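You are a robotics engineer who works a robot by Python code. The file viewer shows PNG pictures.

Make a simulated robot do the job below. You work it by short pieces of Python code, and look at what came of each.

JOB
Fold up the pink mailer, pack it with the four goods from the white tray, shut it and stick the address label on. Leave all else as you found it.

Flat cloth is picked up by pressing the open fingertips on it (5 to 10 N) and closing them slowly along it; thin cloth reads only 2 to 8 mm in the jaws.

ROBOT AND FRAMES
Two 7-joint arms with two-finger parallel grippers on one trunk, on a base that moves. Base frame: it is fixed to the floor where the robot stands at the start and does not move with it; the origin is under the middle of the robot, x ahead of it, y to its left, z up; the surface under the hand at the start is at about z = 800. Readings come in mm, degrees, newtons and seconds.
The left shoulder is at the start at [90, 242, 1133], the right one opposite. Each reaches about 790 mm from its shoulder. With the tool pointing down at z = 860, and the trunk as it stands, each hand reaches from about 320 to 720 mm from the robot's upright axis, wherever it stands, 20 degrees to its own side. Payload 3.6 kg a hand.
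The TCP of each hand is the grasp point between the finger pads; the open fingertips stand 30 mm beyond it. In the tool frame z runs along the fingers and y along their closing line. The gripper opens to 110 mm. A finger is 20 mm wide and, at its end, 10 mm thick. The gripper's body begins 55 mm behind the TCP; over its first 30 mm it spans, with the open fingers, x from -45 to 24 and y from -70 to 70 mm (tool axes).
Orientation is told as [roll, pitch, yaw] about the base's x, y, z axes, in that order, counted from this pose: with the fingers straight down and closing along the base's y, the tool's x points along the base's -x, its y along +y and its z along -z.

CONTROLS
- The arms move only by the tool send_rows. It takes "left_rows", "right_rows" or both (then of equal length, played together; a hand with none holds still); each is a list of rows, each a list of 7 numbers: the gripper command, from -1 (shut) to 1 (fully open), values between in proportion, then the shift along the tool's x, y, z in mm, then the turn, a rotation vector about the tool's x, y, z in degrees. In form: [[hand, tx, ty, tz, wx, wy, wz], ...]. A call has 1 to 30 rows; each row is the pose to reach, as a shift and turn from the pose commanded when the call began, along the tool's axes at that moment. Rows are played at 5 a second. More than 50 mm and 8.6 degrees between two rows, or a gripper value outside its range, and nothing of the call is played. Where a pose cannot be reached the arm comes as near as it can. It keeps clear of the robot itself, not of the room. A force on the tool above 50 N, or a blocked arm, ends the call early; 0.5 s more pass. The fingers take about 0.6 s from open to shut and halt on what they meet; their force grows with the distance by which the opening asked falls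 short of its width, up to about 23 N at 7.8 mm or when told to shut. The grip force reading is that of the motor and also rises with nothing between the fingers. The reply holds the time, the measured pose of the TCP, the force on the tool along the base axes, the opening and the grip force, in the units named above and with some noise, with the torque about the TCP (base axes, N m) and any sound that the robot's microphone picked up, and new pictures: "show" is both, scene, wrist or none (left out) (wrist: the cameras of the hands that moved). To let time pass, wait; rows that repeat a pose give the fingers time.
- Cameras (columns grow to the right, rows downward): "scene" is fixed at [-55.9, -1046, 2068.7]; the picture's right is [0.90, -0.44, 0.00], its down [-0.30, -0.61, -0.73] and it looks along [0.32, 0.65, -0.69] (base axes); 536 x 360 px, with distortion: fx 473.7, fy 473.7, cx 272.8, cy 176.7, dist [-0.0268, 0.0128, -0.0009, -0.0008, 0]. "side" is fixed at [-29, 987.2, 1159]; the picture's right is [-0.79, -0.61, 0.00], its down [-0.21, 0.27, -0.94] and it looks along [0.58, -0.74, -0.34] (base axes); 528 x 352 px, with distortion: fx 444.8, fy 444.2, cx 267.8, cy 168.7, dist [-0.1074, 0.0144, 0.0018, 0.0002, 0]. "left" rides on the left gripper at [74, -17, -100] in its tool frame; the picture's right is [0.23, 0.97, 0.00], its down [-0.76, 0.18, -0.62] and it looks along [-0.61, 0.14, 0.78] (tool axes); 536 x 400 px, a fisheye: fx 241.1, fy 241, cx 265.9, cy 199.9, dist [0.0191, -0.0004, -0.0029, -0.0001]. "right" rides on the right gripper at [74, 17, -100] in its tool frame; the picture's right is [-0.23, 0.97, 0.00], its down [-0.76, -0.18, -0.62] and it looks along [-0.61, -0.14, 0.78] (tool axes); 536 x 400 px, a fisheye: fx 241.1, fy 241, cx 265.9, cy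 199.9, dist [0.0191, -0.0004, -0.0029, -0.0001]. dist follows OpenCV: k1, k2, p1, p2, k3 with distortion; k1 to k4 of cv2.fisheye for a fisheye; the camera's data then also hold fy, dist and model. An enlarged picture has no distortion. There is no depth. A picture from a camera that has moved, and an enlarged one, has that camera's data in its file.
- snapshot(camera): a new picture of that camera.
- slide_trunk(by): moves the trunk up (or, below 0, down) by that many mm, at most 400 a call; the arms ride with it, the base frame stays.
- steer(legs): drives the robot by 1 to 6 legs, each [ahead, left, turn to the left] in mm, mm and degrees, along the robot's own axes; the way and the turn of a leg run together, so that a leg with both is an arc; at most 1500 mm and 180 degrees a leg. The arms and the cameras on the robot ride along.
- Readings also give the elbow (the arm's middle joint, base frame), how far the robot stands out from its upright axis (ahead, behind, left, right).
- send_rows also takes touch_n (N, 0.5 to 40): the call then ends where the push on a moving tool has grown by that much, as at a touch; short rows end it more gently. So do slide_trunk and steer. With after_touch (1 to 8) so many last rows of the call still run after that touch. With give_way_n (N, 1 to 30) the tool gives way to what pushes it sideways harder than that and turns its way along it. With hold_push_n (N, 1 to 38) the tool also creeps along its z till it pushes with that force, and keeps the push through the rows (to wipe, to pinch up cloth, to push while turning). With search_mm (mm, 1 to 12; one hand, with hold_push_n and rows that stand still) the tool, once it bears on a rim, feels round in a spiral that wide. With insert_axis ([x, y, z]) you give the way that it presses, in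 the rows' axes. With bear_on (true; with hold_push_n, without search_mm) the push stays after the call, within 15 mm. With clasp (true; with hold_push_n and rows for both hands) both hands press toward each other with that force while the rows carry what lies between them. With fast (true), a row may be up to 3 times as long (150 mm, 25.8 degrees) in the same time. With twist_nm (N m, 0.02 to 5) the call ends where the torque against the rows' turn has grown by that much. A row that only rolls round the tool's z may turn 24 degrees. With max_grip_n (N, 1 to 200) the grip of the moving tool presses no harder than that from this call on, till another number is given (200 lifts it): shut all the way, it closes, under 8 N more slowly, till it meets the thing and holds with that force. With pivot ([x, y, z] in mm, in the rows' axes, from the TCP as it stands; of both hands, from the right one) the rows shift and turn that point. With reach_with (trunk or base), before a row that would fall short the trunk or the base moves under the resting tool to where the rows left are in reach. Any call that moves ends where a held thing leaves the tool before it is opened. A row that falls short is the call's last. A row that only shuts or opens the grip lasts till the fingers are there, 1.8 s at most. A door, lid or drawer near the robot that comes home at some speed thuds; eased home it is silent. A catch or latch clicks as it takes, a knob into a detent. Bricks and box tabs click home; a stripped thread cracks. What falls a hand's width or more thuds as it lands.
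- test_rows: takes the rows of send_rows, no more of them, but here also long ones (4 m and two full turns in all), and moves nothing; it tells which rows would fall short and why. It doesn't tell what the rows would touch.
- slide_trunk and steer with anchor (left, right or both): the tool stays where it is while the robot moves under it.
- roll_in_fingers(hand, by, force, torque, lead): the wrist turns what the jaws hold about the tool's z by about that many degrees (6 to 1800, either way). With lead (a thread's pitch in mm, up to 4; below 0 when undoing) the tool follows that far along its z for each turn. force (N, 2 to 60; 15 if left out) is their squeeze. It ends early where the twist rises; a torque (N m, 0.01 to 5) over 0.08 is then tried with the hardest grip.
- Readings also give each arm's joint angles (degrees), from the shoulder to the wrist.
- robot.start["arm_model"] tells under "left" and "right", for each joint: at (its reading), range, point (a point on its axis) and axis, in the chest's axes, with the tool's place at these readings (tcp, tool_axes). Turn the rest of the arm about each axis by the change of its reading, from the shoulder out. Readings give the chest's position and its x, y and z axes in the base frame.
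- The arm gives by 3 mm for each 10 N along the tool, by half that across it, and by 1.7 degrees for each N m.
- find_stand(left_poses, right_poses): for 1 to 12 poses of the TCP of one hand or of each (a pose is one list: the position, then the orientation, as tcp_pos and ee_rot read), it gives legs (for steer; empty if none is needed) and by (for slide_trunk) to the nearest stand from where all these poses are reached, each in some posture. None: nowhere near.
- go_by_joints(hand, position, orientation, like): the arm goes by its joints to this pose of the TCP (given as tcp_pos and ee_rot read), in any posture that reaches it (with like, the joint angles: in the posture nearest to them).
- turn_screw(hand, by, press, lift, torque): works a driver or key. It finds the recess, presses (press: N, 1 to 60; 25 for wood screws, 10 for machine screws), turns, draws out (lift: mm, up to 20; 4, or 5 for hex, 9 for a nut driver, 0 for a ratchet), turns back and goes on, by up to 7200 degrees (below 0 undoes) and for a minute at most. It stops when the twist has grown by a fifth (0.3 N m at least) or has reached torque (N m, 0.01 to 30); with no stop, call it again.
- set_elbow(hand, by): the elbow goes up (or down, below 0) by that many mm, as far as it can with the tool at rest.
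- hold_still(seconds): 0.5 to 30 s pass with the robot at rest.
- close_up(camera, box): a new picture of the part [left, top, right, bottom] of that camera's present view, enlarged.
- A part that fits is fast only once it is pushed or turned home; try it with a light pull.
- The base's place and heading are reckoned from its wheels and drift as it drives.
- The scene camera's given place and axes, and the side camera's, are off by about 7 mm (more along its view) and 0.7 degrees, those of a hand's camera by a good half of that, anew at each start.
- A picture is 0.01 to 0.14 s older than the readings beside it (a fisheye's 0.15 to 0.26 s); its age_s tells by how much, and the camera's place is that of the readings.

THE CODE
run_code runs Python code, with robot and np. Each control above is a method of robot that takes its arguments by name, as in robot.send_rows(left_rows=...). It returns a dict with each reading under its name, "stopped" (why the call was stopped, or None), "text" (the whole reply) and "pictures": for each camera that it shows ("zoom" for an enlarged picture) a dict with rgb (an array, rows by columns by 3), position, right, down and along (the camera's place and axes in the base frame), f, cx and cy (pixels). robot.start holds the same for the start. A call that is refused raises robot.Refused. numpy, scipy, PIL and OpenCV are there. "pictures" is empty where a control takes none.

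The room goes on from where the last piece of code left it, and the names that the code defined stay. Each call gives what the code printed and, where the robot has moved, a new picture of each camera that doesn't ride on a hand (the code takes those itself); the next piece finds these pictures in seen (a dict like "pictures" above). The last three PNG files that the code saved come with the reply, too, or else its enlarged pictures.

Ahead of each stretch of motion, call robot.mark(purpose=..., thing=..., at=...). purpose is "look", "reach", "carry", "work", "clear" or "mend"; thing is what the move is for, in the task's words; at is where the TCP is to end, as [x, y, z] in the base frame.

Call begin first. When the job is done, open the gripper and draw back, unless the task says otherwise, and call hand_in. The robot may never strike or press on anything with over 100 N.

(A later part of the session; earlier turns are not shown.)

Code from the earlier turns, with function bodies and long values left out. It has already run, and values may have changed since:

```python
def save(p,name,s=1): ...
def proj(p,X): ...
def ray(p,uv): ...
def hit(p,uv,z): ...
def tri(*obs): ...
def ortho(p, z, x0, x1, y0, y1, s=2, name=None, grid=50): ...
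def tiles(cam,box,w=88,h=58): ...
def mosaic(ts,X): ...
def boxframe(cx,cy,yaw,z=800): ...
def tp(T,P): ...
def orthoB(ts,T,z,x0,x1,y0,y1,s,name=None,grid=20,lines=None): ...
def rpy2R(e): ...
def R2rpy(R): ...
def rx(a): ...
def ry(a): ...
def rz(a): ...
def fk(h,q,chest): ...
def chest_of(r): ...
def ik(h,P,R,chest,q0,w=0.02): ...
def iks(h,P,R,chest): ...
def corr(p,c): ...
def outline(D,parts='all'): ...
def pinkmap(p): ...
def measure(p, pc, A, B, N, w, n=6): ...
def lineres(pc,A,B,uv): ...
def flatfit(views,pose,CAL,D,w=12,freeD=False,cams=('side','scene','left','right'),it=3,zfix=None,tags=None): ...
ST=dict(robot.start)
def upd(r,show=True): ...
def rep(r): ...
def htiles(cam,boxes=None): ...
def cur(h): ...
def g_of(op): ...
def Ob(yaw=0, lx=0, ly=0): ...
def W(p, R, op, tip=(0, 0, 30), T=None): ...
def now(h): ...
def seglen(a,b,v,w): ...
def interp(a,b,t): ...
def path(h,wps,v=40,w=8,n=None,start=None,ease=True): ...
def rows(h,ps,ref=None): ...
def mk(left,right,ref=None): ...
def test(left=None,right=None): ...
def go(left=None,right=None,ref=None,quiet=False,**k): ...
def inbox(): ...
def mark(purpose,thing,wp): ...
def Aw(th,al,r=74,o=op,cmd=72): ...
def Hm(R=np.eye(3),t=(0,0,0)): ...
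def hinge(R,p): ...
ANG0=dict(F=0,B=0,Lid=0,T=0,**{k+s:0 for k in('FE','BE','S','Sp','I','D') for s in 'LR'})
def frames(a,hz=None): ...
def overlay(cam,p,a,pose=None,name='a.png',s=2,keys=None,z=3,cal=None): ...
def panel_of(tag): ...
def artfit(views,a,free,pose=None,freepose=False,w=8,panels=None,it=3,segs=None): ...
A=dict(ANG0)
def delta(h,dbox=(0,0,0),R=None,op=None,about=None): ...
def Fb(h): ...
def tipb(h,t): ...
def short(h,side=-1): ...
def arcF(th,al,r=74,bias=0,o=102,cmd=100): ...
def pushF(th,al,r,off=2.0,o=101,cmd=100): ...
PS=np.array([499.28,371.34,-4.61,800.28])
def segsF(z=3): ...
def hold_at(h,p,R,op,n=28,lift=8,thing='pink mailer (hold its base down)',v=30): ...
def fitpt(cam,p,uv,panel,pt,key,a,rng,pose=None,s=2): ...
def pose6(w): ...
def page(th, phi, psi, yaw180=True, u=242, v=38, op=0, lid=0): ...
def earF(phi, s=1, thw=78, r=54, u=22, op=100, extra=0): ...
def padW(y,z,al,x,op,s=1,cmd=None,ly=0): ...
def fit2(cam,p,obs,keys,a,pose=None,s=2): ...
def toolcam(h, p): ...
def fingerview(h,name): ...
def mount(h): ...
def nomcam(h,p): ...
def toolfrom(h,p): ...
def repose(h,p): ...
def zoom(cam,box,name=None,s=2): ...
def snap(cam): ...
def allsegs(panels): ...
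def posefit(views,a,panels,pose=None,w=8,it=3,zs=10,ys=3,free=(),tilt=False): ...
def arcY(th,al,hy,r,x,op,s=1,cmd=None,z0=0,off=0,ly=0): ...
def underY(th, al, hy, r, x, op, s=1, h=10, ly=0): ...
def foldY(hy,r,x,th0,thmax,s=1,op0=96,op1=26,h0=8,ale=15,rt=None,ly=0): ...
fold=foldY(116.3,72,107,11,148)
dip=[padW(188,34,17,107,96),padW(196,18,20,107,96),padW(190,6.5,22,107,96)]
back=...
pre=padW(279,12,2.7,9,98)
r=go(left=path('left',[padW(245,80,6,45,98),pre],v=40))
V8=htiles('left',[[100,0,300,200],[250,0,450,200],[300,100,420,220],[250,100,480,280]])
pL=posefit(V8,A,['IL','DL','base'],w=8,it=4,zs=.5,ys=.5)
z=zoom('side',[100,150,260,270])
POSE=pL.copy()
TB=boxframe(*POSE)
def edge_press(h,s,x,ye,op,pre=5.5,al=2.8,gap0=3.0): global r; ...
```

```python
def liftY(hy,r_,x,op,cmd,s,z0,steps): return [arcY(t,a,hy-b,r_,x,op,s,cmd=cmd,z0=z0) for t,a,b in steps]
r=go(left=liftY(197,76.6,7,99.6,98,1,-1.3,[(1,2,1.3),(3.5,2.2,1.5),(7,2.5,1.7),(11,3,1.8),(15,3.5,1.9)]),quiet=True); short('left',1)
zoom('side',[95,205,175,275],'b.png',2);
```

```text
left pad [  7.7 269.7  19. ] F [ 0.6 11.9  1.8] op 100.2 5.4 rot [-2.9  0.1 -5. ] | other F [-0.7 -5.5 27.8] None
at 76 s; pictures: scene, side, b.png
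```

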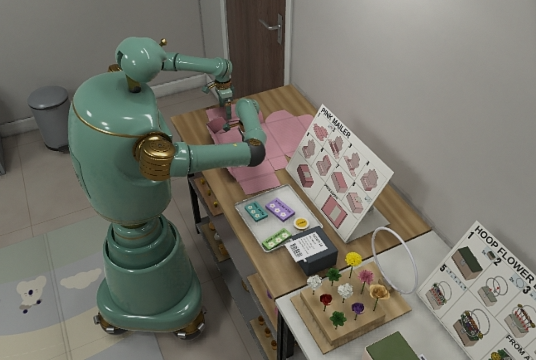

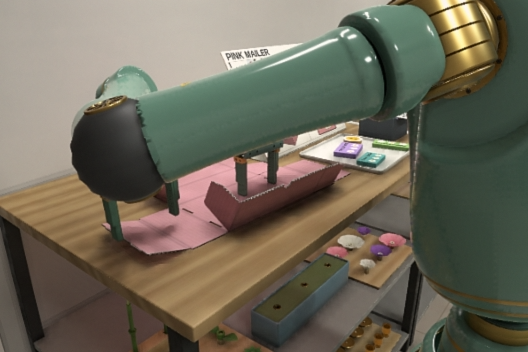

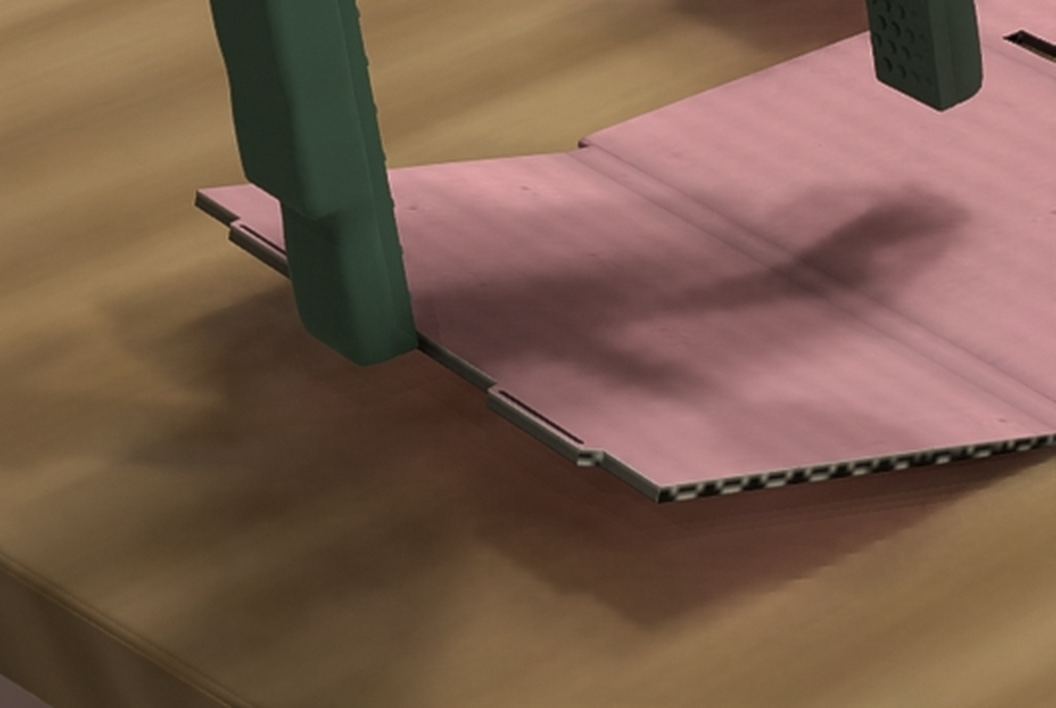

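```python
r=go(left=[arcY(t,a,196-b,76.4,7.7,100.2,cmd=98,z0=-1.0) for t,a,b in[(20,4,0),(26,5.5,-.3),(33,7.5,-.6),(40,10,-1),(47,12,-1.4)]],quiet=True); short('left',1)
zoom('side',[95,185,185,275],'b.png',2);
```

```text
left pad [  8.4 244.8  54.7] F [-0.6 -0.7 -0.1] op 97.9 0.0 rot [-13.5   0.   -5.8] | other F [ 1.4 -2.1 27.7] None
at 77 s; pictures: scene, side, b.png
```

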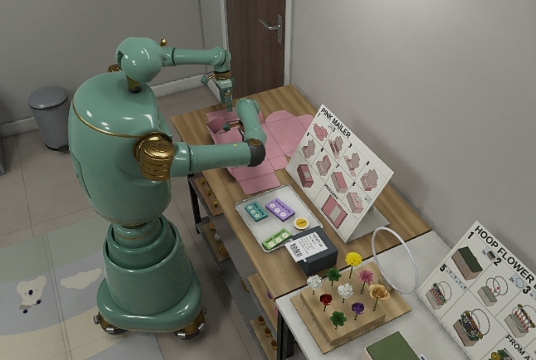

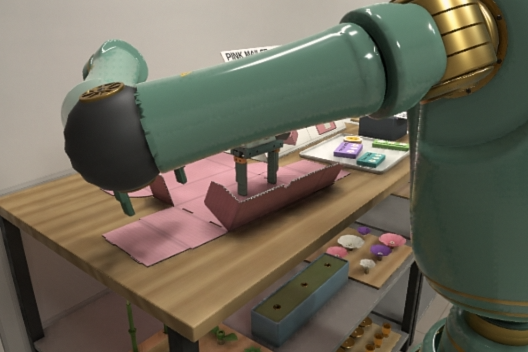

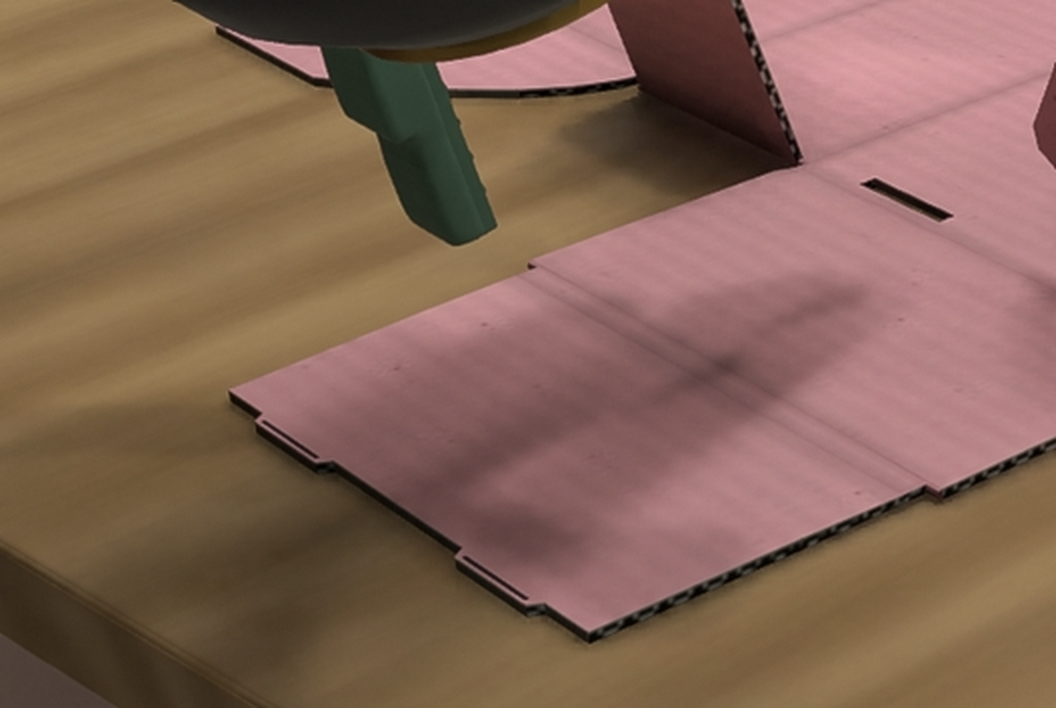

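```python
Sv=[('side',p) for p in tiles('side',[95,150,360,272])]
A['BEL']=75
PS=posefit(Sv,A,['IR','DL','DR','T','BER','base'],pose=PS,w=5,it=4,zs=.05,ys=2)
_=posefit(Sv,A,['IL','IR','DL','DR','T','BER','base'],pose=PS,w=5,it=4,zs=.05,ys=2,free=['IL'])
z=zoom('side',[140,140,260,240]); overlay('side',z,A,pose=PS,name='b.png',keys=['base','B','BEL','SL','F','FEL']);
```

```text
n 111 med 0.07 [501.29, 371.91, -5.32, 800.31] {} ['BER', 'DL', 'DR', 'IR', 'base']
n 157 med 0.13 [500.76, 371.87, -5.24, 800.32] {'IL': 0.4} ['BER', 'DL', 'DR', 'IL', 'IR', 'base']
at 77 s; pictures: b.png
```

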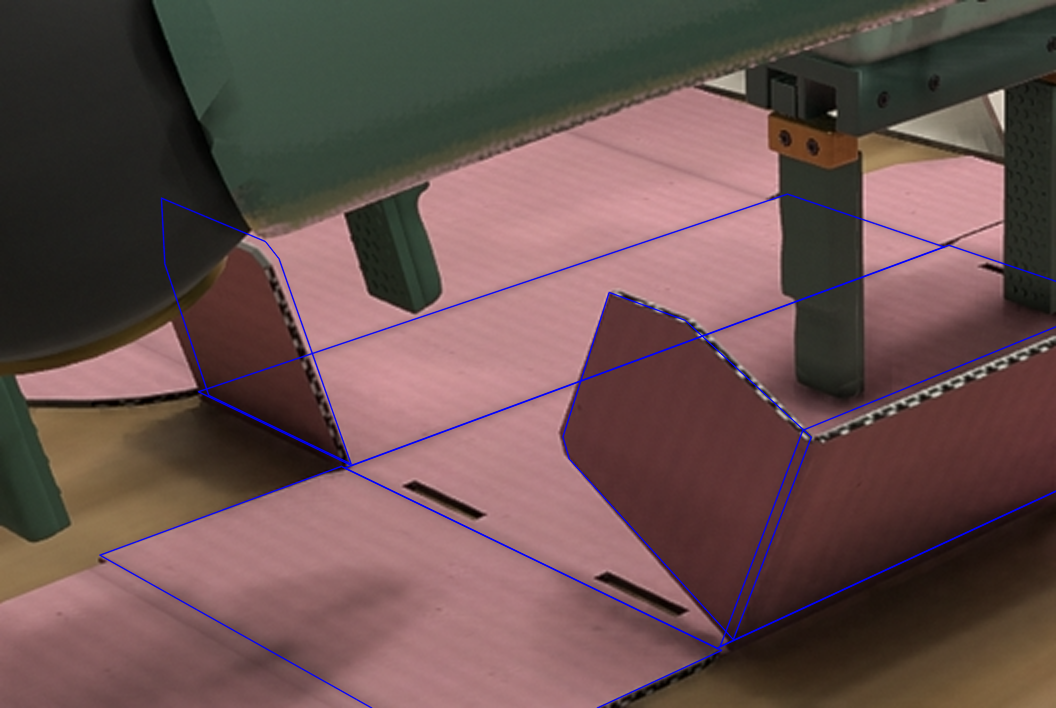

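```python
A['BEL']=73
pre=padW(277,9,2.8,8,98)
mark('mend','left side flap of the pink mailer',pre)
r=go(left=path('left',[padW(272,30,6,8,98),pre],v=30),quiet=True)
edge_press('left',1,8,273.2,98,pre=6)
def twistlift(h,s,hy,x,cmd,steps):
    op=ST[h+'_opening']; p=tipb(h,(0,s*op/2,30)); r_=s*p[1]-hy
    return [arcY(t,a,hy-b,r_,p[0],op,s,cmd=cmd,z0=p[2]+.3,ly=l) for t,a,b,l in steps]
pl=twistlift('left',1,197,8,98,[(1,2,.6,0),(4,2.2,.8,0),(8,2.5,.8,-2),(10,2.5,.8,-8),(12,3,.8,-14),(15,4,.6,-17),(19,6,.3,-17)])
r=go(left=pl,quiet=True); short('left',1)
zoom('side',[95,205,175,275],'b.png',2);
```

```text
left pad [  9.7 276.2  -0.3] F [-0.2  0.5  0.8] op 97.9 0.1 rot [-2.6 -0.1 -5. ] | other F [-0.4 -4.1 27.8] stopped in row 4 (left hand): the force on the tool changed by as much as was asked; the commanded pose now lies on the row's line, as far along as the tool got
left pad [  8.6 273.9  -0.6] F [-2.1  8.5  1.1] op 100.0 5.2 rot [-1.9  0.  -5. ] | other F [-0.3 -7.  28.4] None
left pad [ 10.9 269.9  26.3] F [ 0.2 10.2  3. ] op 100.2 5.3 rot [ -5.6 -17.4  -5.4] | other F [ 0.3 -4.9 28.7] None
at 83 s; pictures: scene, side, b.png
```

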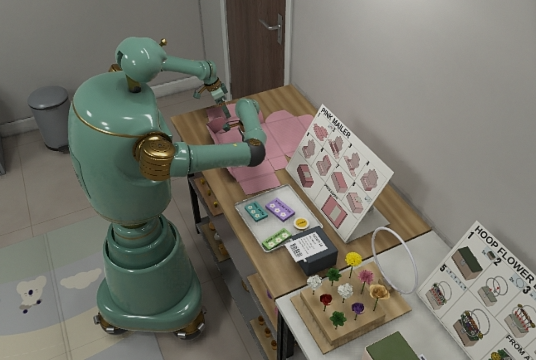

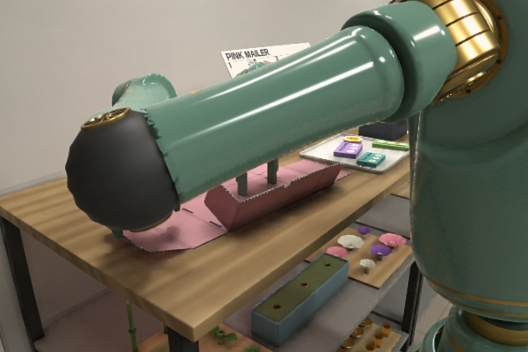

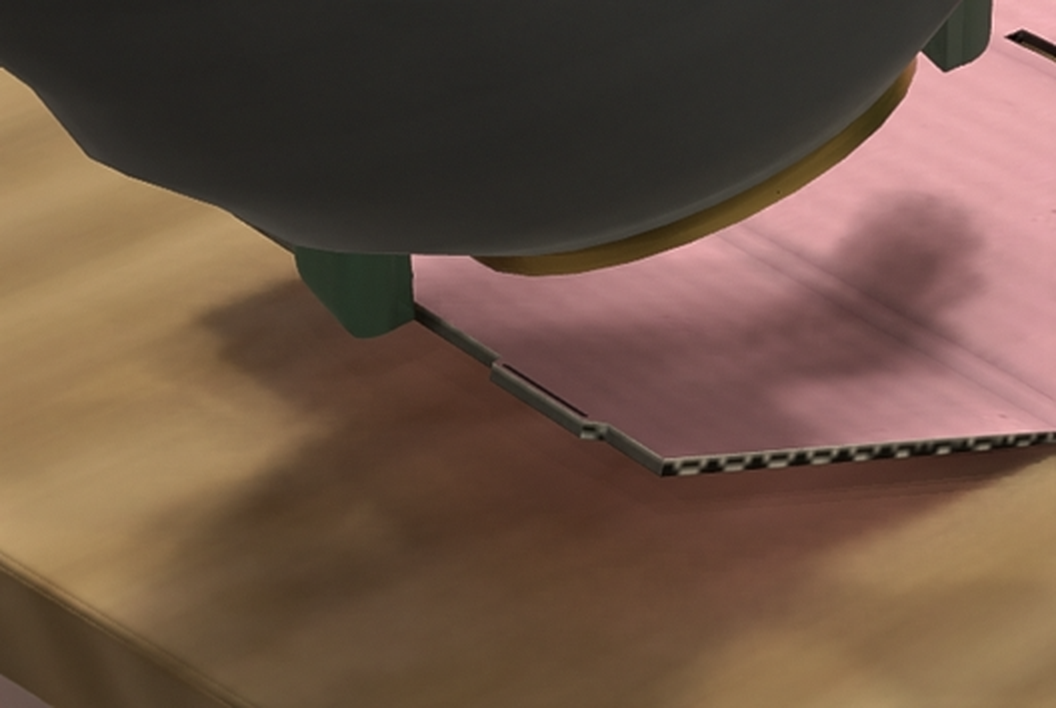

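```python
print(ST['left_elbow'])
pl=[arcY(t,a,197,rr,10,100.2,cmd=98,z0=0,ly=-17) for t,a,rr in[(23,12,77.3),(26,19,77),(29,25,76.3),(33,30,75.3),(38,32,73.5)]]
test(left=pl)
r=go(left=pl,quiet=True); short('left',1); print(ST['left_elbow'])
zoom('side',[95,195,185,275],'b.png',2); zoom('left',[260,60,440,250],'a.png',1.5);
```

```text
[225.3, 807.2, 1049.2]
TEST every row is in reach
left pad [  9.1 258.2  48.8] F [ 1.8 14.4  6.8] op 99.8 4.1 rot [-31.4 -17.1  -5.5] | other F [ 0.  -5.7 28.7] None
[190.9, 825.2, 1064.2]
at 84 s; pictures: scene, side, b.png, a.png
```

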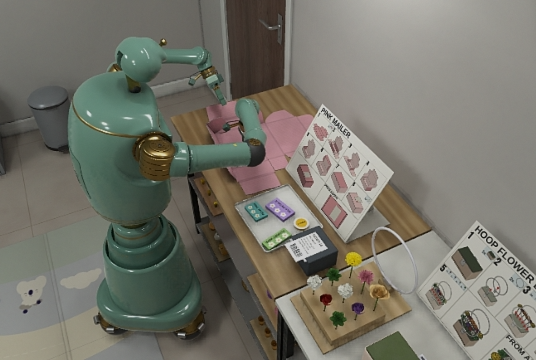

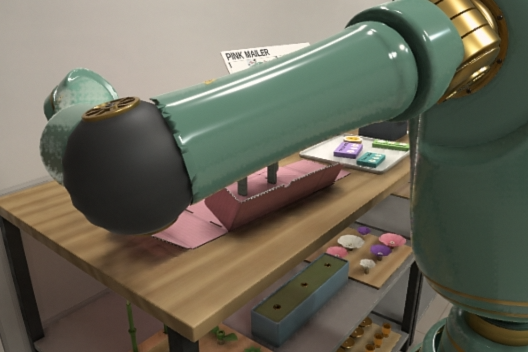

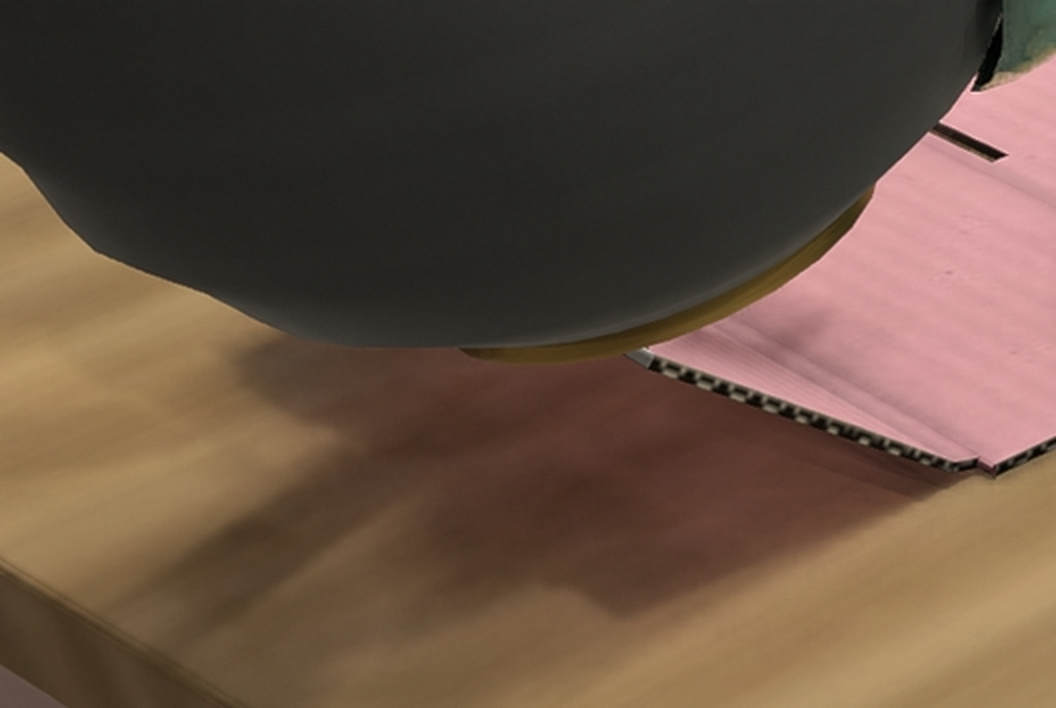

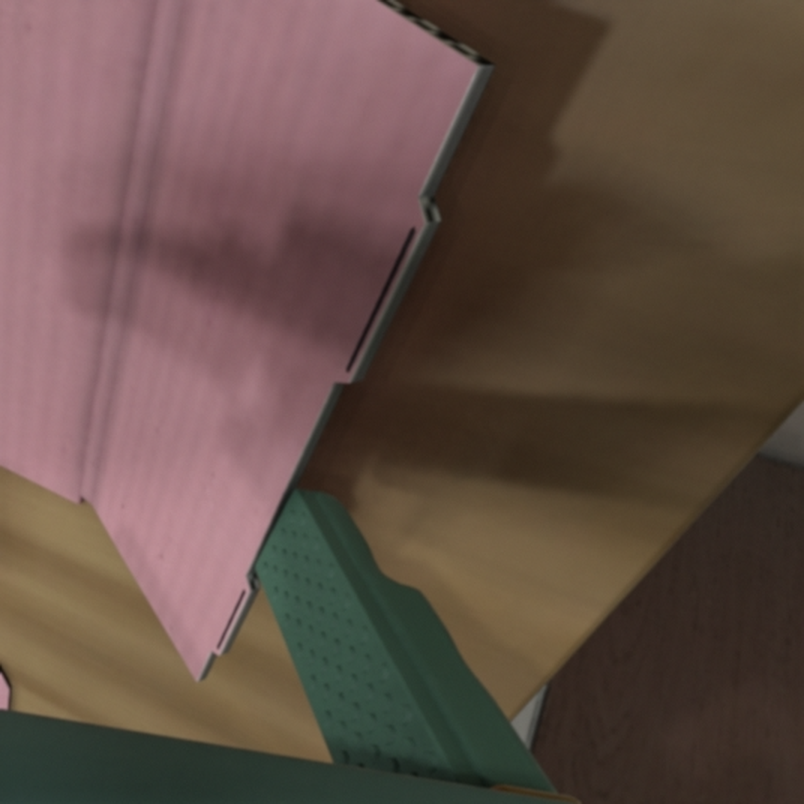

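```python
pl=[arcY(t,a,197,rr,10,99.8,cmd=98,z0=0,ly=-17) for t,a,rr in[(44,26,78.6),(50,20,78.8),(56,14,78.8),(62,9,78.8)]]
r=go(left=pl,quiet=True); short('left',1)
zoom('left',[230,60,410,250],'a.png',1.5);
```

```text
left pad [  8.3 230.5  69.2] F [-1.2  6.3 10.2] op 98.8 2.4 rot [ -9.  -16.9  -4.9] | other F [ 0.7 -4.  26.8] None
at 85 s; pictures: scene, side, a.png
```

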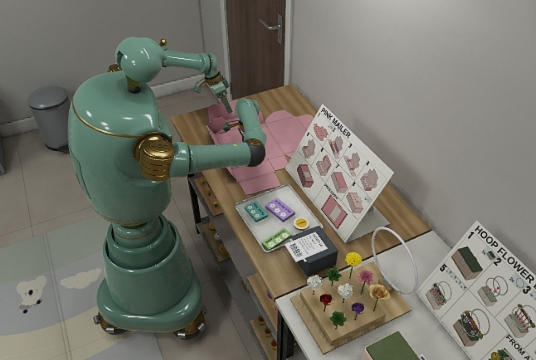

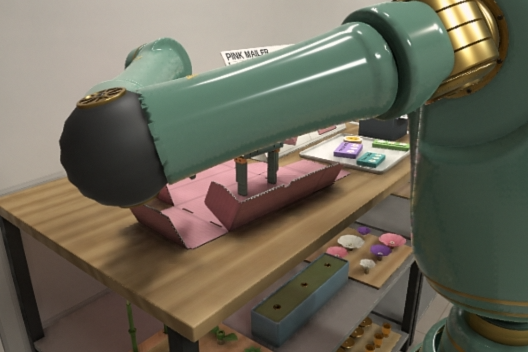

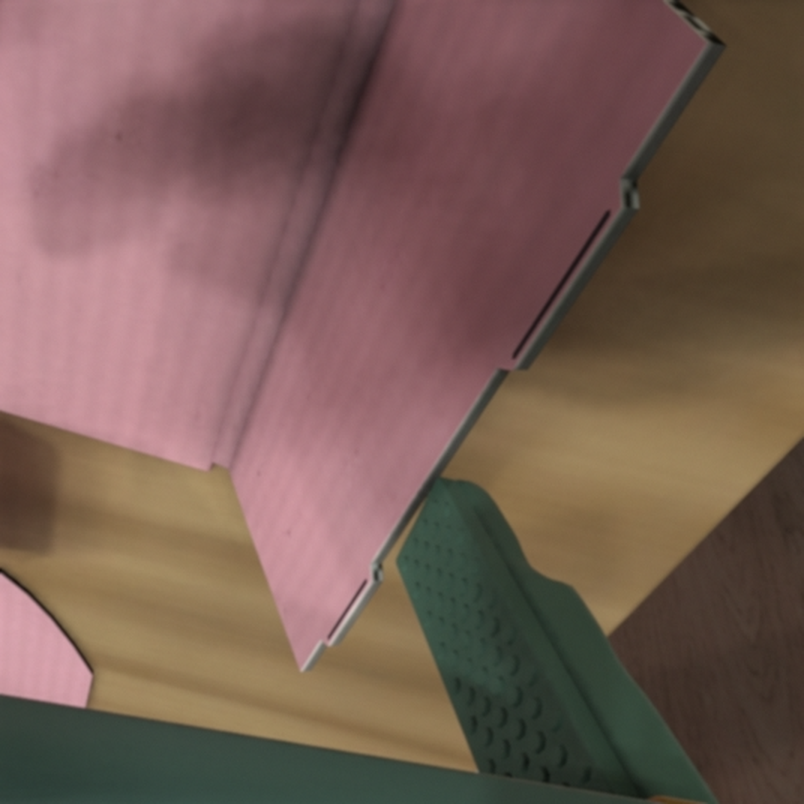

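```python
def flapedge(th,rr=73.4,off=1.5):
    t=np.radians(th); return np.array([194+6*np.cos(t/2)+rr*np.cos(t)+off*np.sin(t),1.5+6*np.sin(t/2)+rr*np.sin(t)-off*np.cos(t)])
def cornerW(yz,al,x,op,s,ly,cmd): return W((x,s*yz[0],yz[1]),Ob(0,-s*al,ly),cmd,(10,s*op/2,30))
c0=tipb('left',(10,ST['left_opening']/2,30)); e0=c0[1:]-flapedge(64); print(c0,e0)
pl=[]
for t,a,l,cy,cz in[(71,8,-16,.8,0),(79,8,-14,1.7,.2),(87,9,-12,2.6,.3),(95,10,-10,3.5,.3),(103,12,-8,4.2,.3),(111,14,-6,5,0),(118,15,-4,6,-1)]:
    pl.append(cornerW(flapedge(t)+e0+[cy,cz],a,c0[0],98.5,1,l,98))
test(left=pl)
r=go(left=pl,quiet=True); short('left',1)
zoom('left',[230,60,410,250],'a.png',1.5);
```

```text
[ -1.3 230.4  66.2] [-2.2 -3.7]
TEST every row is in reach
left pad [  9.  162.6  66. ] F [-0.2  0.2  2.7] op 97.6 0.1 rot [-16.4  -3.5  -5.3] | other F [ 0.  -2.4 28.1] None
at 87 s; pictures: scene, side, a.png
```

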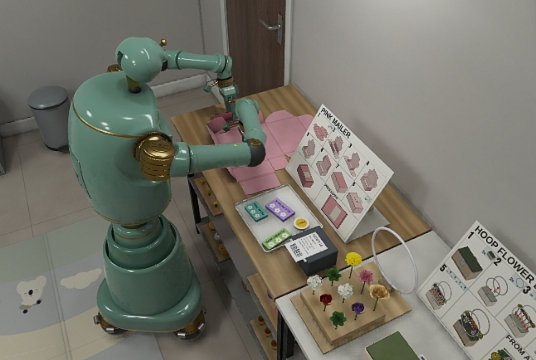

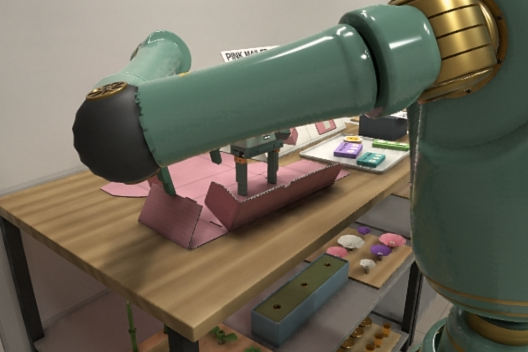

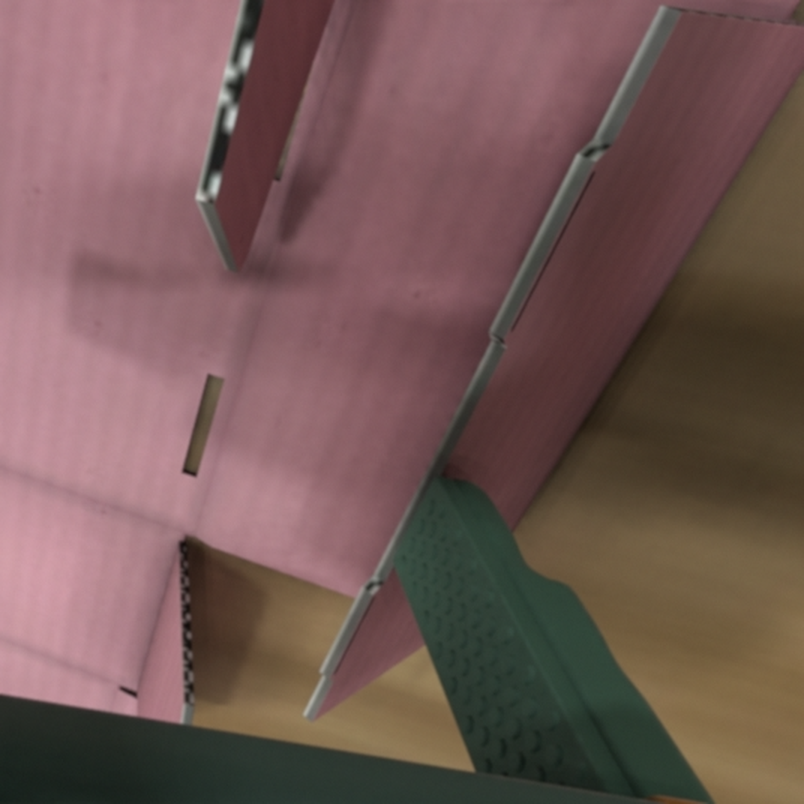

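```python
def onflap(th,al,rr,x,op,s=1,ly=0): 
    yz=flapedge(th,rr); return padW(yz[0],yz[1],al,x,op,s,ly=ly)
pl=[onflap(t,16,rr,9,o,ly=l) for t,rr,o,l in[(126,68,85,-2),(135,63,65,0),(145,60,48,0),(155,59,36,0),(165,59,30,0)]]
mark('work','left side flap of the pink mailer',pl[-1])
r=go(left=pl,quiet=True); short('left',1)
zoom('left',[170,40,390,260],'a.png',1.5)
pl=[onflap(t,a,rr,9,30) for t,a,rr in[(150,14,58),(130,10,54),(110,6,48),(92,2,40)]]+[W((9,198.2,36),Ob(),26)]
r=go(left=path('left',pl,v=22),quiet=True); short('left',1)
zoom('left',[170,40,390,260],'b.png',1.5);
```

```text
left pad [ 10.5 138.6  23.8] F [-1.1 -0.   1.8] op 30.0 0.0 rot [-16.4   0.   -5.6] | other F [-0.7 -3.6 28.1] None
left pad [  7.2 211.2  38.2] F [0.3 0.8 0.3] op 25.2 0.3 rot [ 0.   0.  -5.4] | other F [ 0.2 -3.  27.8] None
at 90 s; pictures: scene, side, a.png, b.png
```

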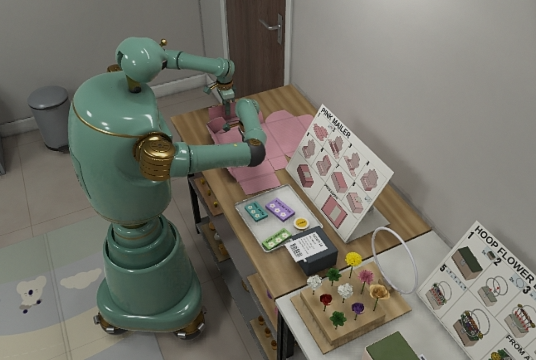

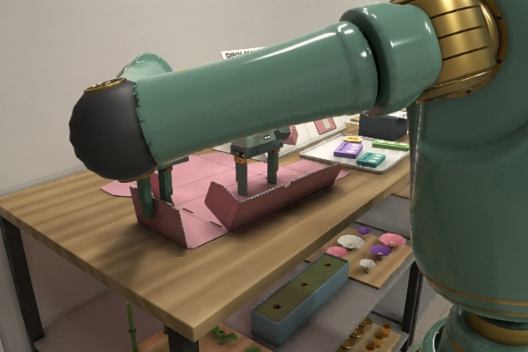

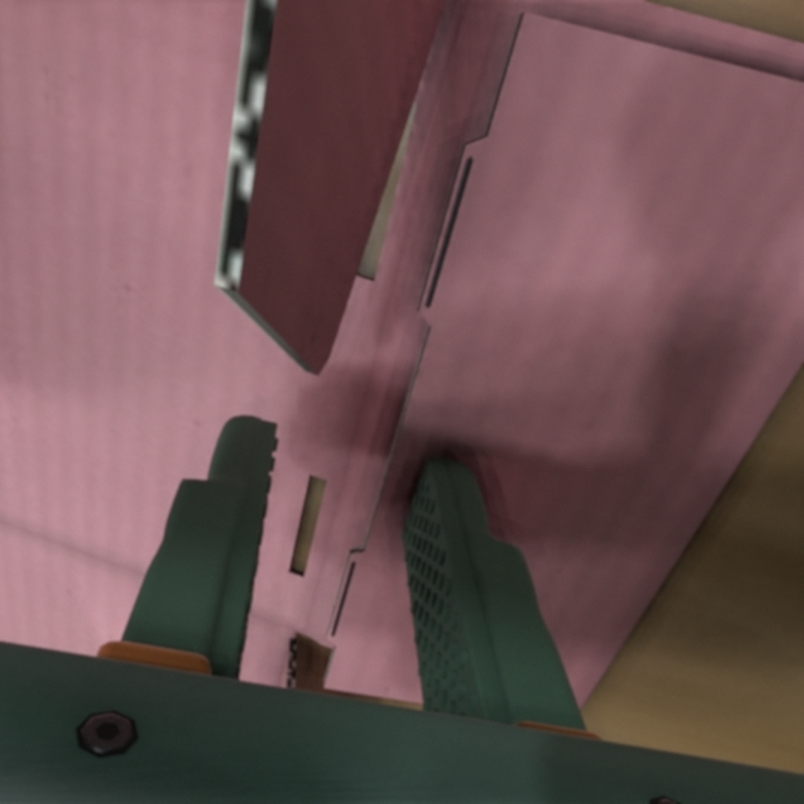

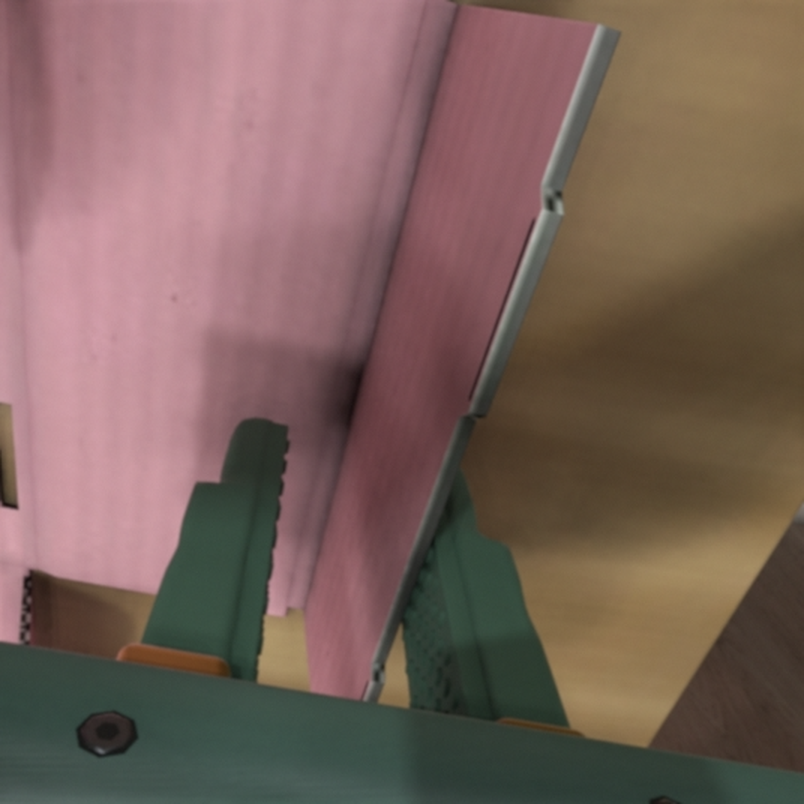

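```python
P,R=cur('left'); w=W((8,198.2,37.5),Ob(),0)
r=go(left=[w,w],quiet=True); short('left',1)
def sideG(n,th,rel): return frames({**ANG0,'S'+n:th,'Sp'+n:rel/2,'I'+n:rel/2})['I'+n]
def carry(h,G0,G1,op,ref=None):
    P,R=ref or cur(h); M=TB@G1@np.linalg.inv(TB@G0); return (tp(M,P),M[:3,:3]@R,op)
G0=sideG('L',0,90)
up=[carry('left',G0,sideG('L',t,90+l-t),0) for t,l in[(4,2),(12,6),(22,10),(33,14),(44,17),(54,19),(64,20),(72,20)]]
test(left=up)
```

```text
left pad [  8.2 200.9  36.2] F [-0.3  3.5  2.4] op 2.3 22.8 rot [ 0.3  0.  -4.8] | other F [-0.5 -3.7 27.8] None
TEST every row is in reach
at 91 s; pictures: scene, side
```

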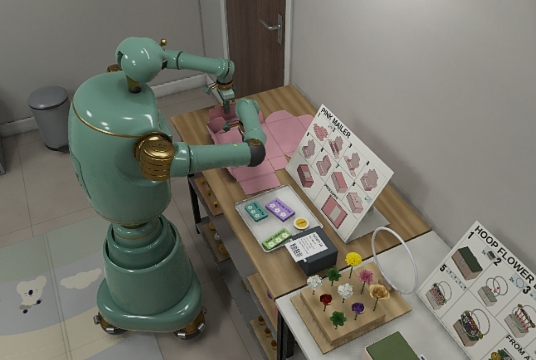

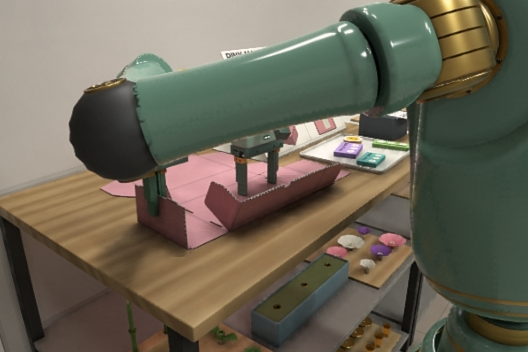

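```python
sh=TB[:3,:3]@np.array([0,1.3,.7])
ref=cur('left')
up=[carry('left',G0,sideG('L',t,90+l-t),0,ref) for t,l in[(4,2),(12,6),(22,10),(33,14),(44,17),(54,19),(64,20),(72,20)]]
up=[(p+sh,R,o) for p,R,o in up]
mark('work','left side wall of the pink mailer',up[-1])
r=go(left=up,quiet=True); short('left',1)
A.update(SL=72,SpL=19,IL=19)
z=zoom('side',[130,130,270,260]); overlay('side',z,A,pose=PS,name='b.png',keys=['base','BEL','SL','IL','F','FEL']);
```

```text
left pad [  8.1 135.9 111.1] F [-2.9  3.8  5. ] op 2.3 22.8 rot [21.1  0.2 -4.6] | other F [ 1.  -3.9 27.6] None
at 93 s; pictures: scene, side, b.png
```

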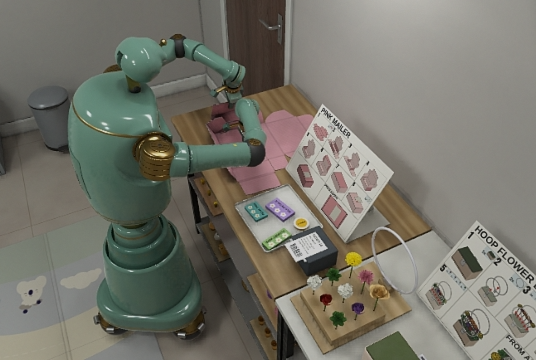

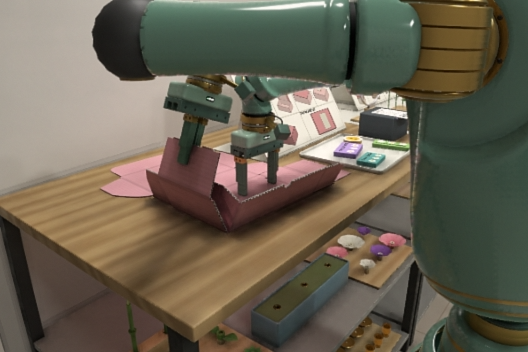

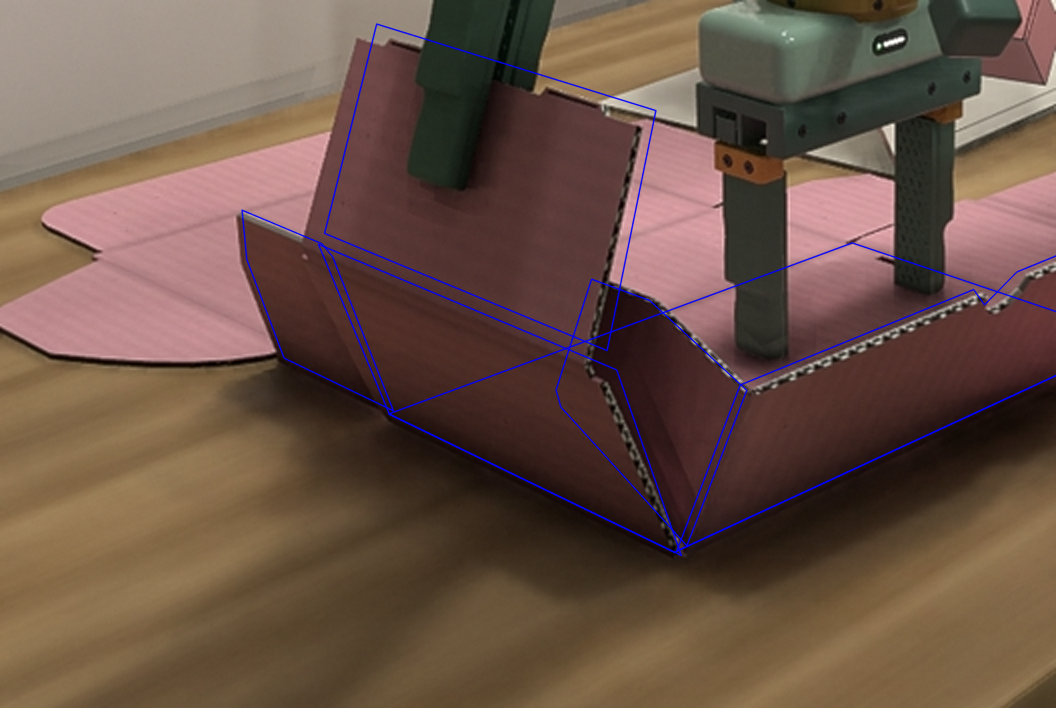

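```python
r=upd(robot.hold_still(seconds=3),False)
dn=[carry('left',G0,sideG('L',t,90+l-t),o,ref) for t,l,o in[(62,20,0),(50,18,0),(38,16,0),(36,15,28)]]
dn=[(p+sh,R,o) for p,R,o in dn]
out=(dn[-1][0]-dn[-1][1][:,2]*58,dn[-1][1],40)
mark('clear','left side wall of the pink mailer',out)
r=go(left=dn,quiet=True); short('left',1)
e0=padW(156,100,12,105,50); e1=arcY(66,16,116.3,62,107,50,z0=1.5,off=1.5)
mark('mend','back left ear of the pink mailer',e1)
r=go(left=path('left',[out,padW(165,135,2,75,46),e0,e1],v=38),quiet=True); short('left',1)
fold=[arcY(t,16,116.3,59,107,o,z0=1.5,off=1.5) for t,o in[(80,48),(95,44),(110,38),(125,32),(140,28),(152,26),(161,26)]]
test(left=fold)
z=zoom('side',[130,130,270,260]); A.update(SL=33,SpL=37,IL=37); overlay('side',z,A,pose=PS,name='b.png',keys=['base','BEL','SL','IL','F','FEL']);
zoom('left',[170,40,390,260],'a.png',1.5);
```

```text
left pad [ 11.3 186.3  82.3] F [0.4 0.8 0.3] op 27.7 0.0 rot [14.3 -0.9 -5.2] | other F [ 0.5 -2.1 27.7] None
left pad [104.4 142.4  57.3] F [ 0.  -0.1 -0.9] op 49.6 0.0 rot [-16.2   0.2  -5. ] | other F [ 1.  -3.1 27.1] None
TEST every row is in reach
at 99 s; pictures: scene, side, b.png, a.png
```

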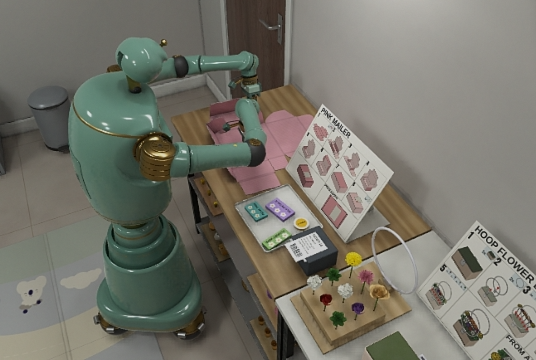

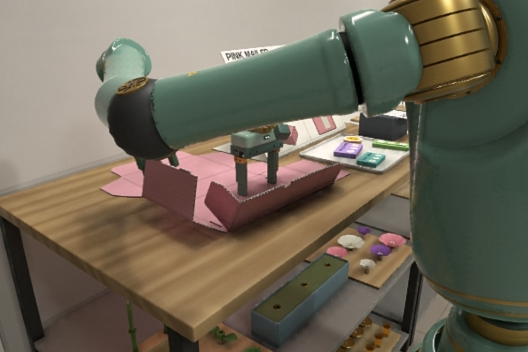

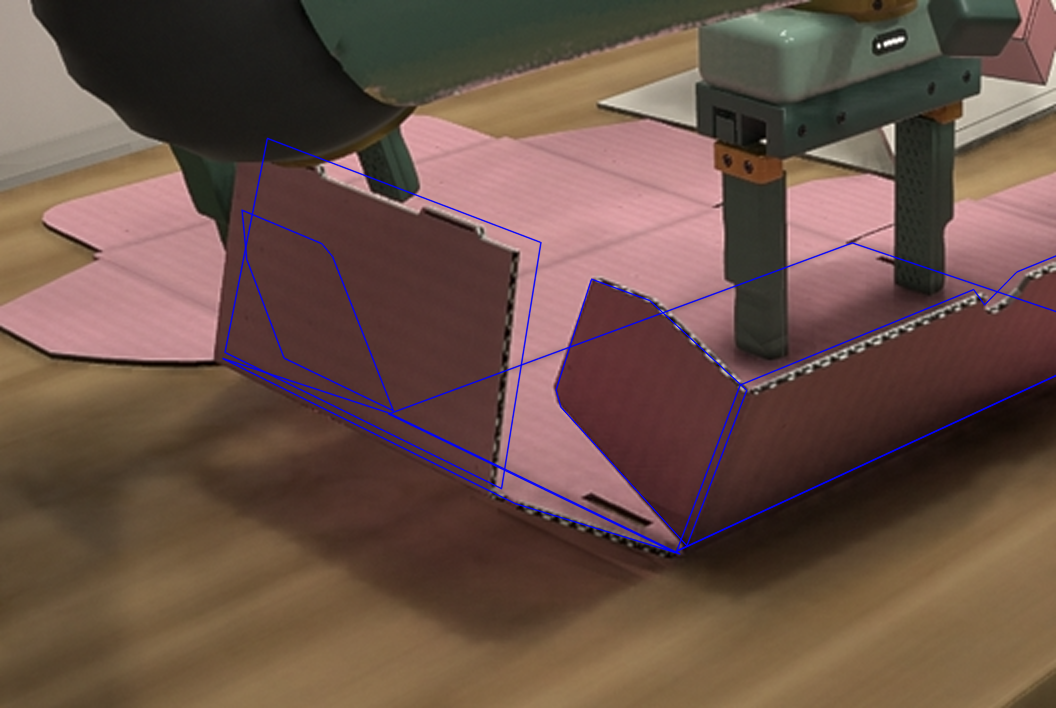

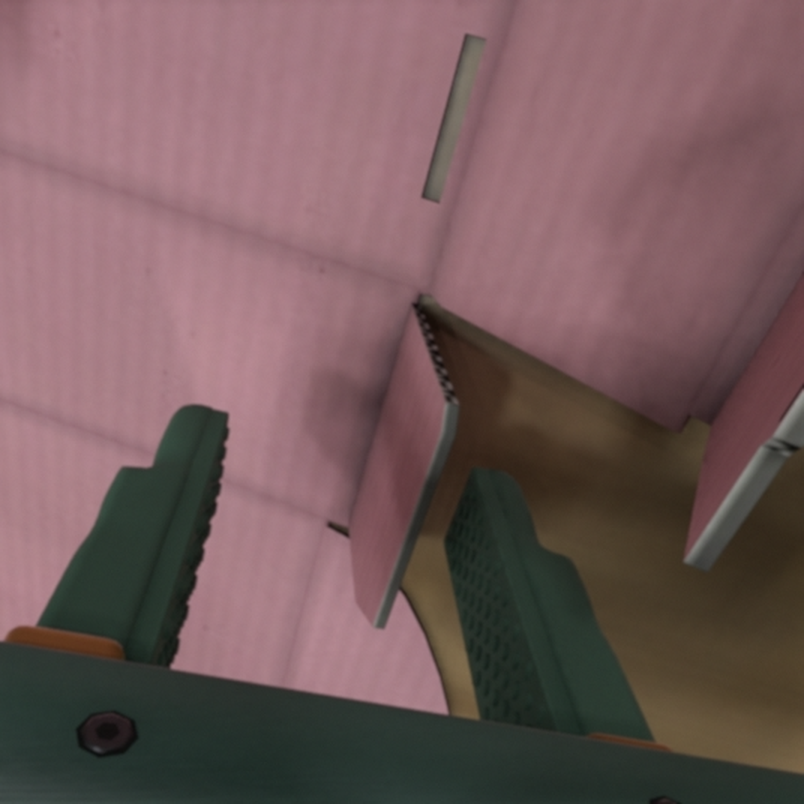

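```python
A.update(SL=32,SpL=34.5,IL=34.5)
mark('work','back left ear of the pink mailer',fold[-1])
r=go(left=path('left',fold,v=20),quiet=True); short('left',1)
r=upd(robot.hold_still(seconds=2),False)
back=[arcY(135,15,116.3,61,107,34,z0=1.5,off=1.5),arcY(110,12,116.3,65,107,50,z0=1.5,off=1.5),arcY(84,8,116.3,72,107,66,z0=1.5,off=1.5),padW(134,100,4,100,80)]
mark('clear','back left ear of the pink mailer',back[-1])
r=go(left=path('left',back,v=30),quiet=True); short('left',1)
p=zoom('left',[170,40,390,260]); A['BEL']=86; overlay('left',p,A,name='a.png',keys=['base','BEL','SL','B'],s=1.5);
```

```text
left pad [107.8  62.5  21.5] F [-1.   0.2  1.3] op 26.3 0.3 rot [-15.7   0.   -5.1] | other F [-0.1 -2.  28.1] None
left pad [ 99.  134.8  99.7] F [0.1 0.5 0.3] op 80.4 0.0 rot [-4.2  0.1 -5.3] | other F [-0.4 -2.1 29. ] None
at 104 s; pictures: scene, side, a.png
```

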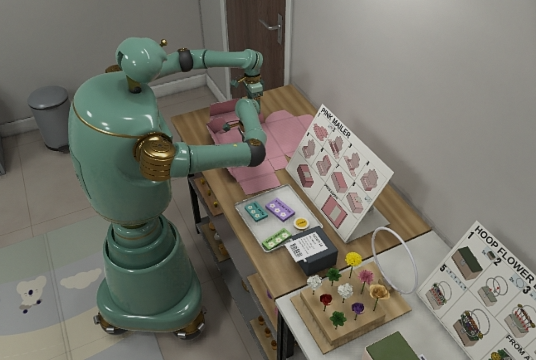

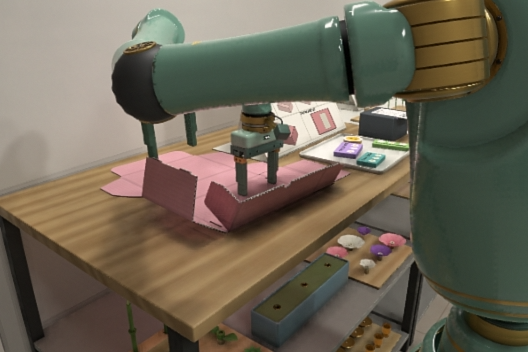

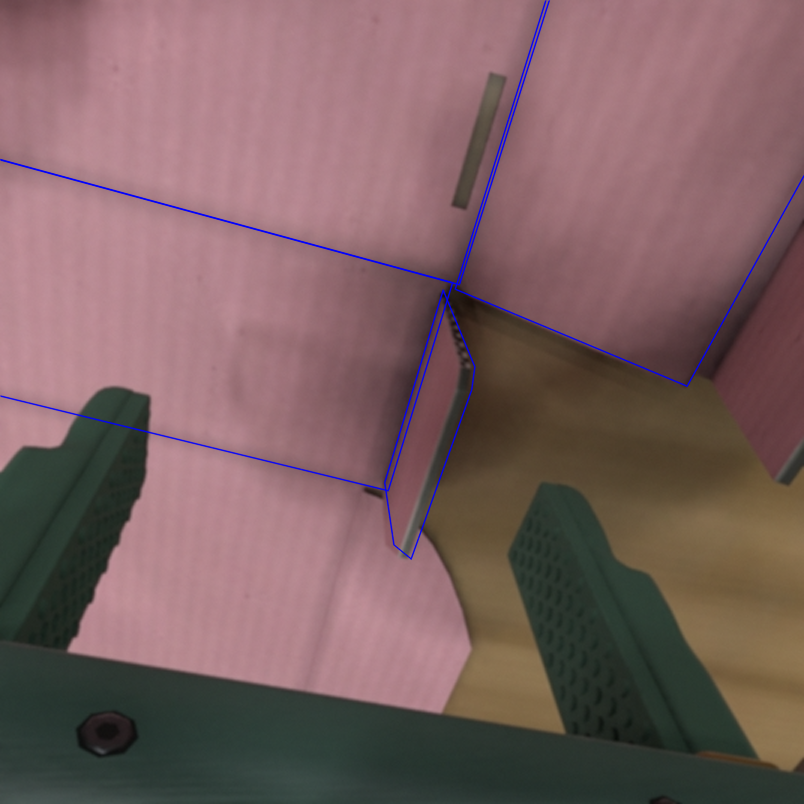

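```python
A['BEL']=88.5
P,Rc=cur('right')
wait=W((-112,-145,100),Ob(90,0,-15),100,(0,50,30))
pr=path('right',[(P+[0,0,60],Rc,80),W((5,-85,108),Ob(20),88),wait],v=38)
hl=W((22,58,14),Ob(),80)
pl=[now('left')]*3+path('left',[W((60,85,100),Ob(),80),W((26,60,70),Ob(),80),hl],v=25)
print(len(pr),len(pl)); test(left=pl,right=pr)
mark('reach','pink mailer (hold its base down)',hl)
r=go(left=pl,right=pr)
V9=htiles('right',[[100,0,300,200],[250,0,450,200],[280,100,480,280]])
save(snap('right'),'a.png',1.5)
```

```text
14 10
TEST every row is in reach
l [532.6 434.4 843.9] [ 0.   0.  -5.5] F [-0.6 -1.   0.5] T [-0.02, 0.04, -0.02] op 80.4 0.0 q [  80   32  -78   97  108 -113   95]
r [418.2 239.2 931.4] [-14.6  -0.1  84.6] F [-0.7 -0.2  0. ] T [0.01, 0.01, -0.01] op 99.3 0.0 q [  92   23  -84  127  114 -127   62]
clock: 108.3 |left joints allow a turn about the tool's z of: [280.0, -90.0] |right joints allow a turn about the tool's z of: [120.0, -250.0]
  tips in box: ('l', array([24.1, 59.8, 13.2])) ('r', array([ -64.5, -145. ,  101.7]))
at 108 s; pictures: scene, side, a.png
```

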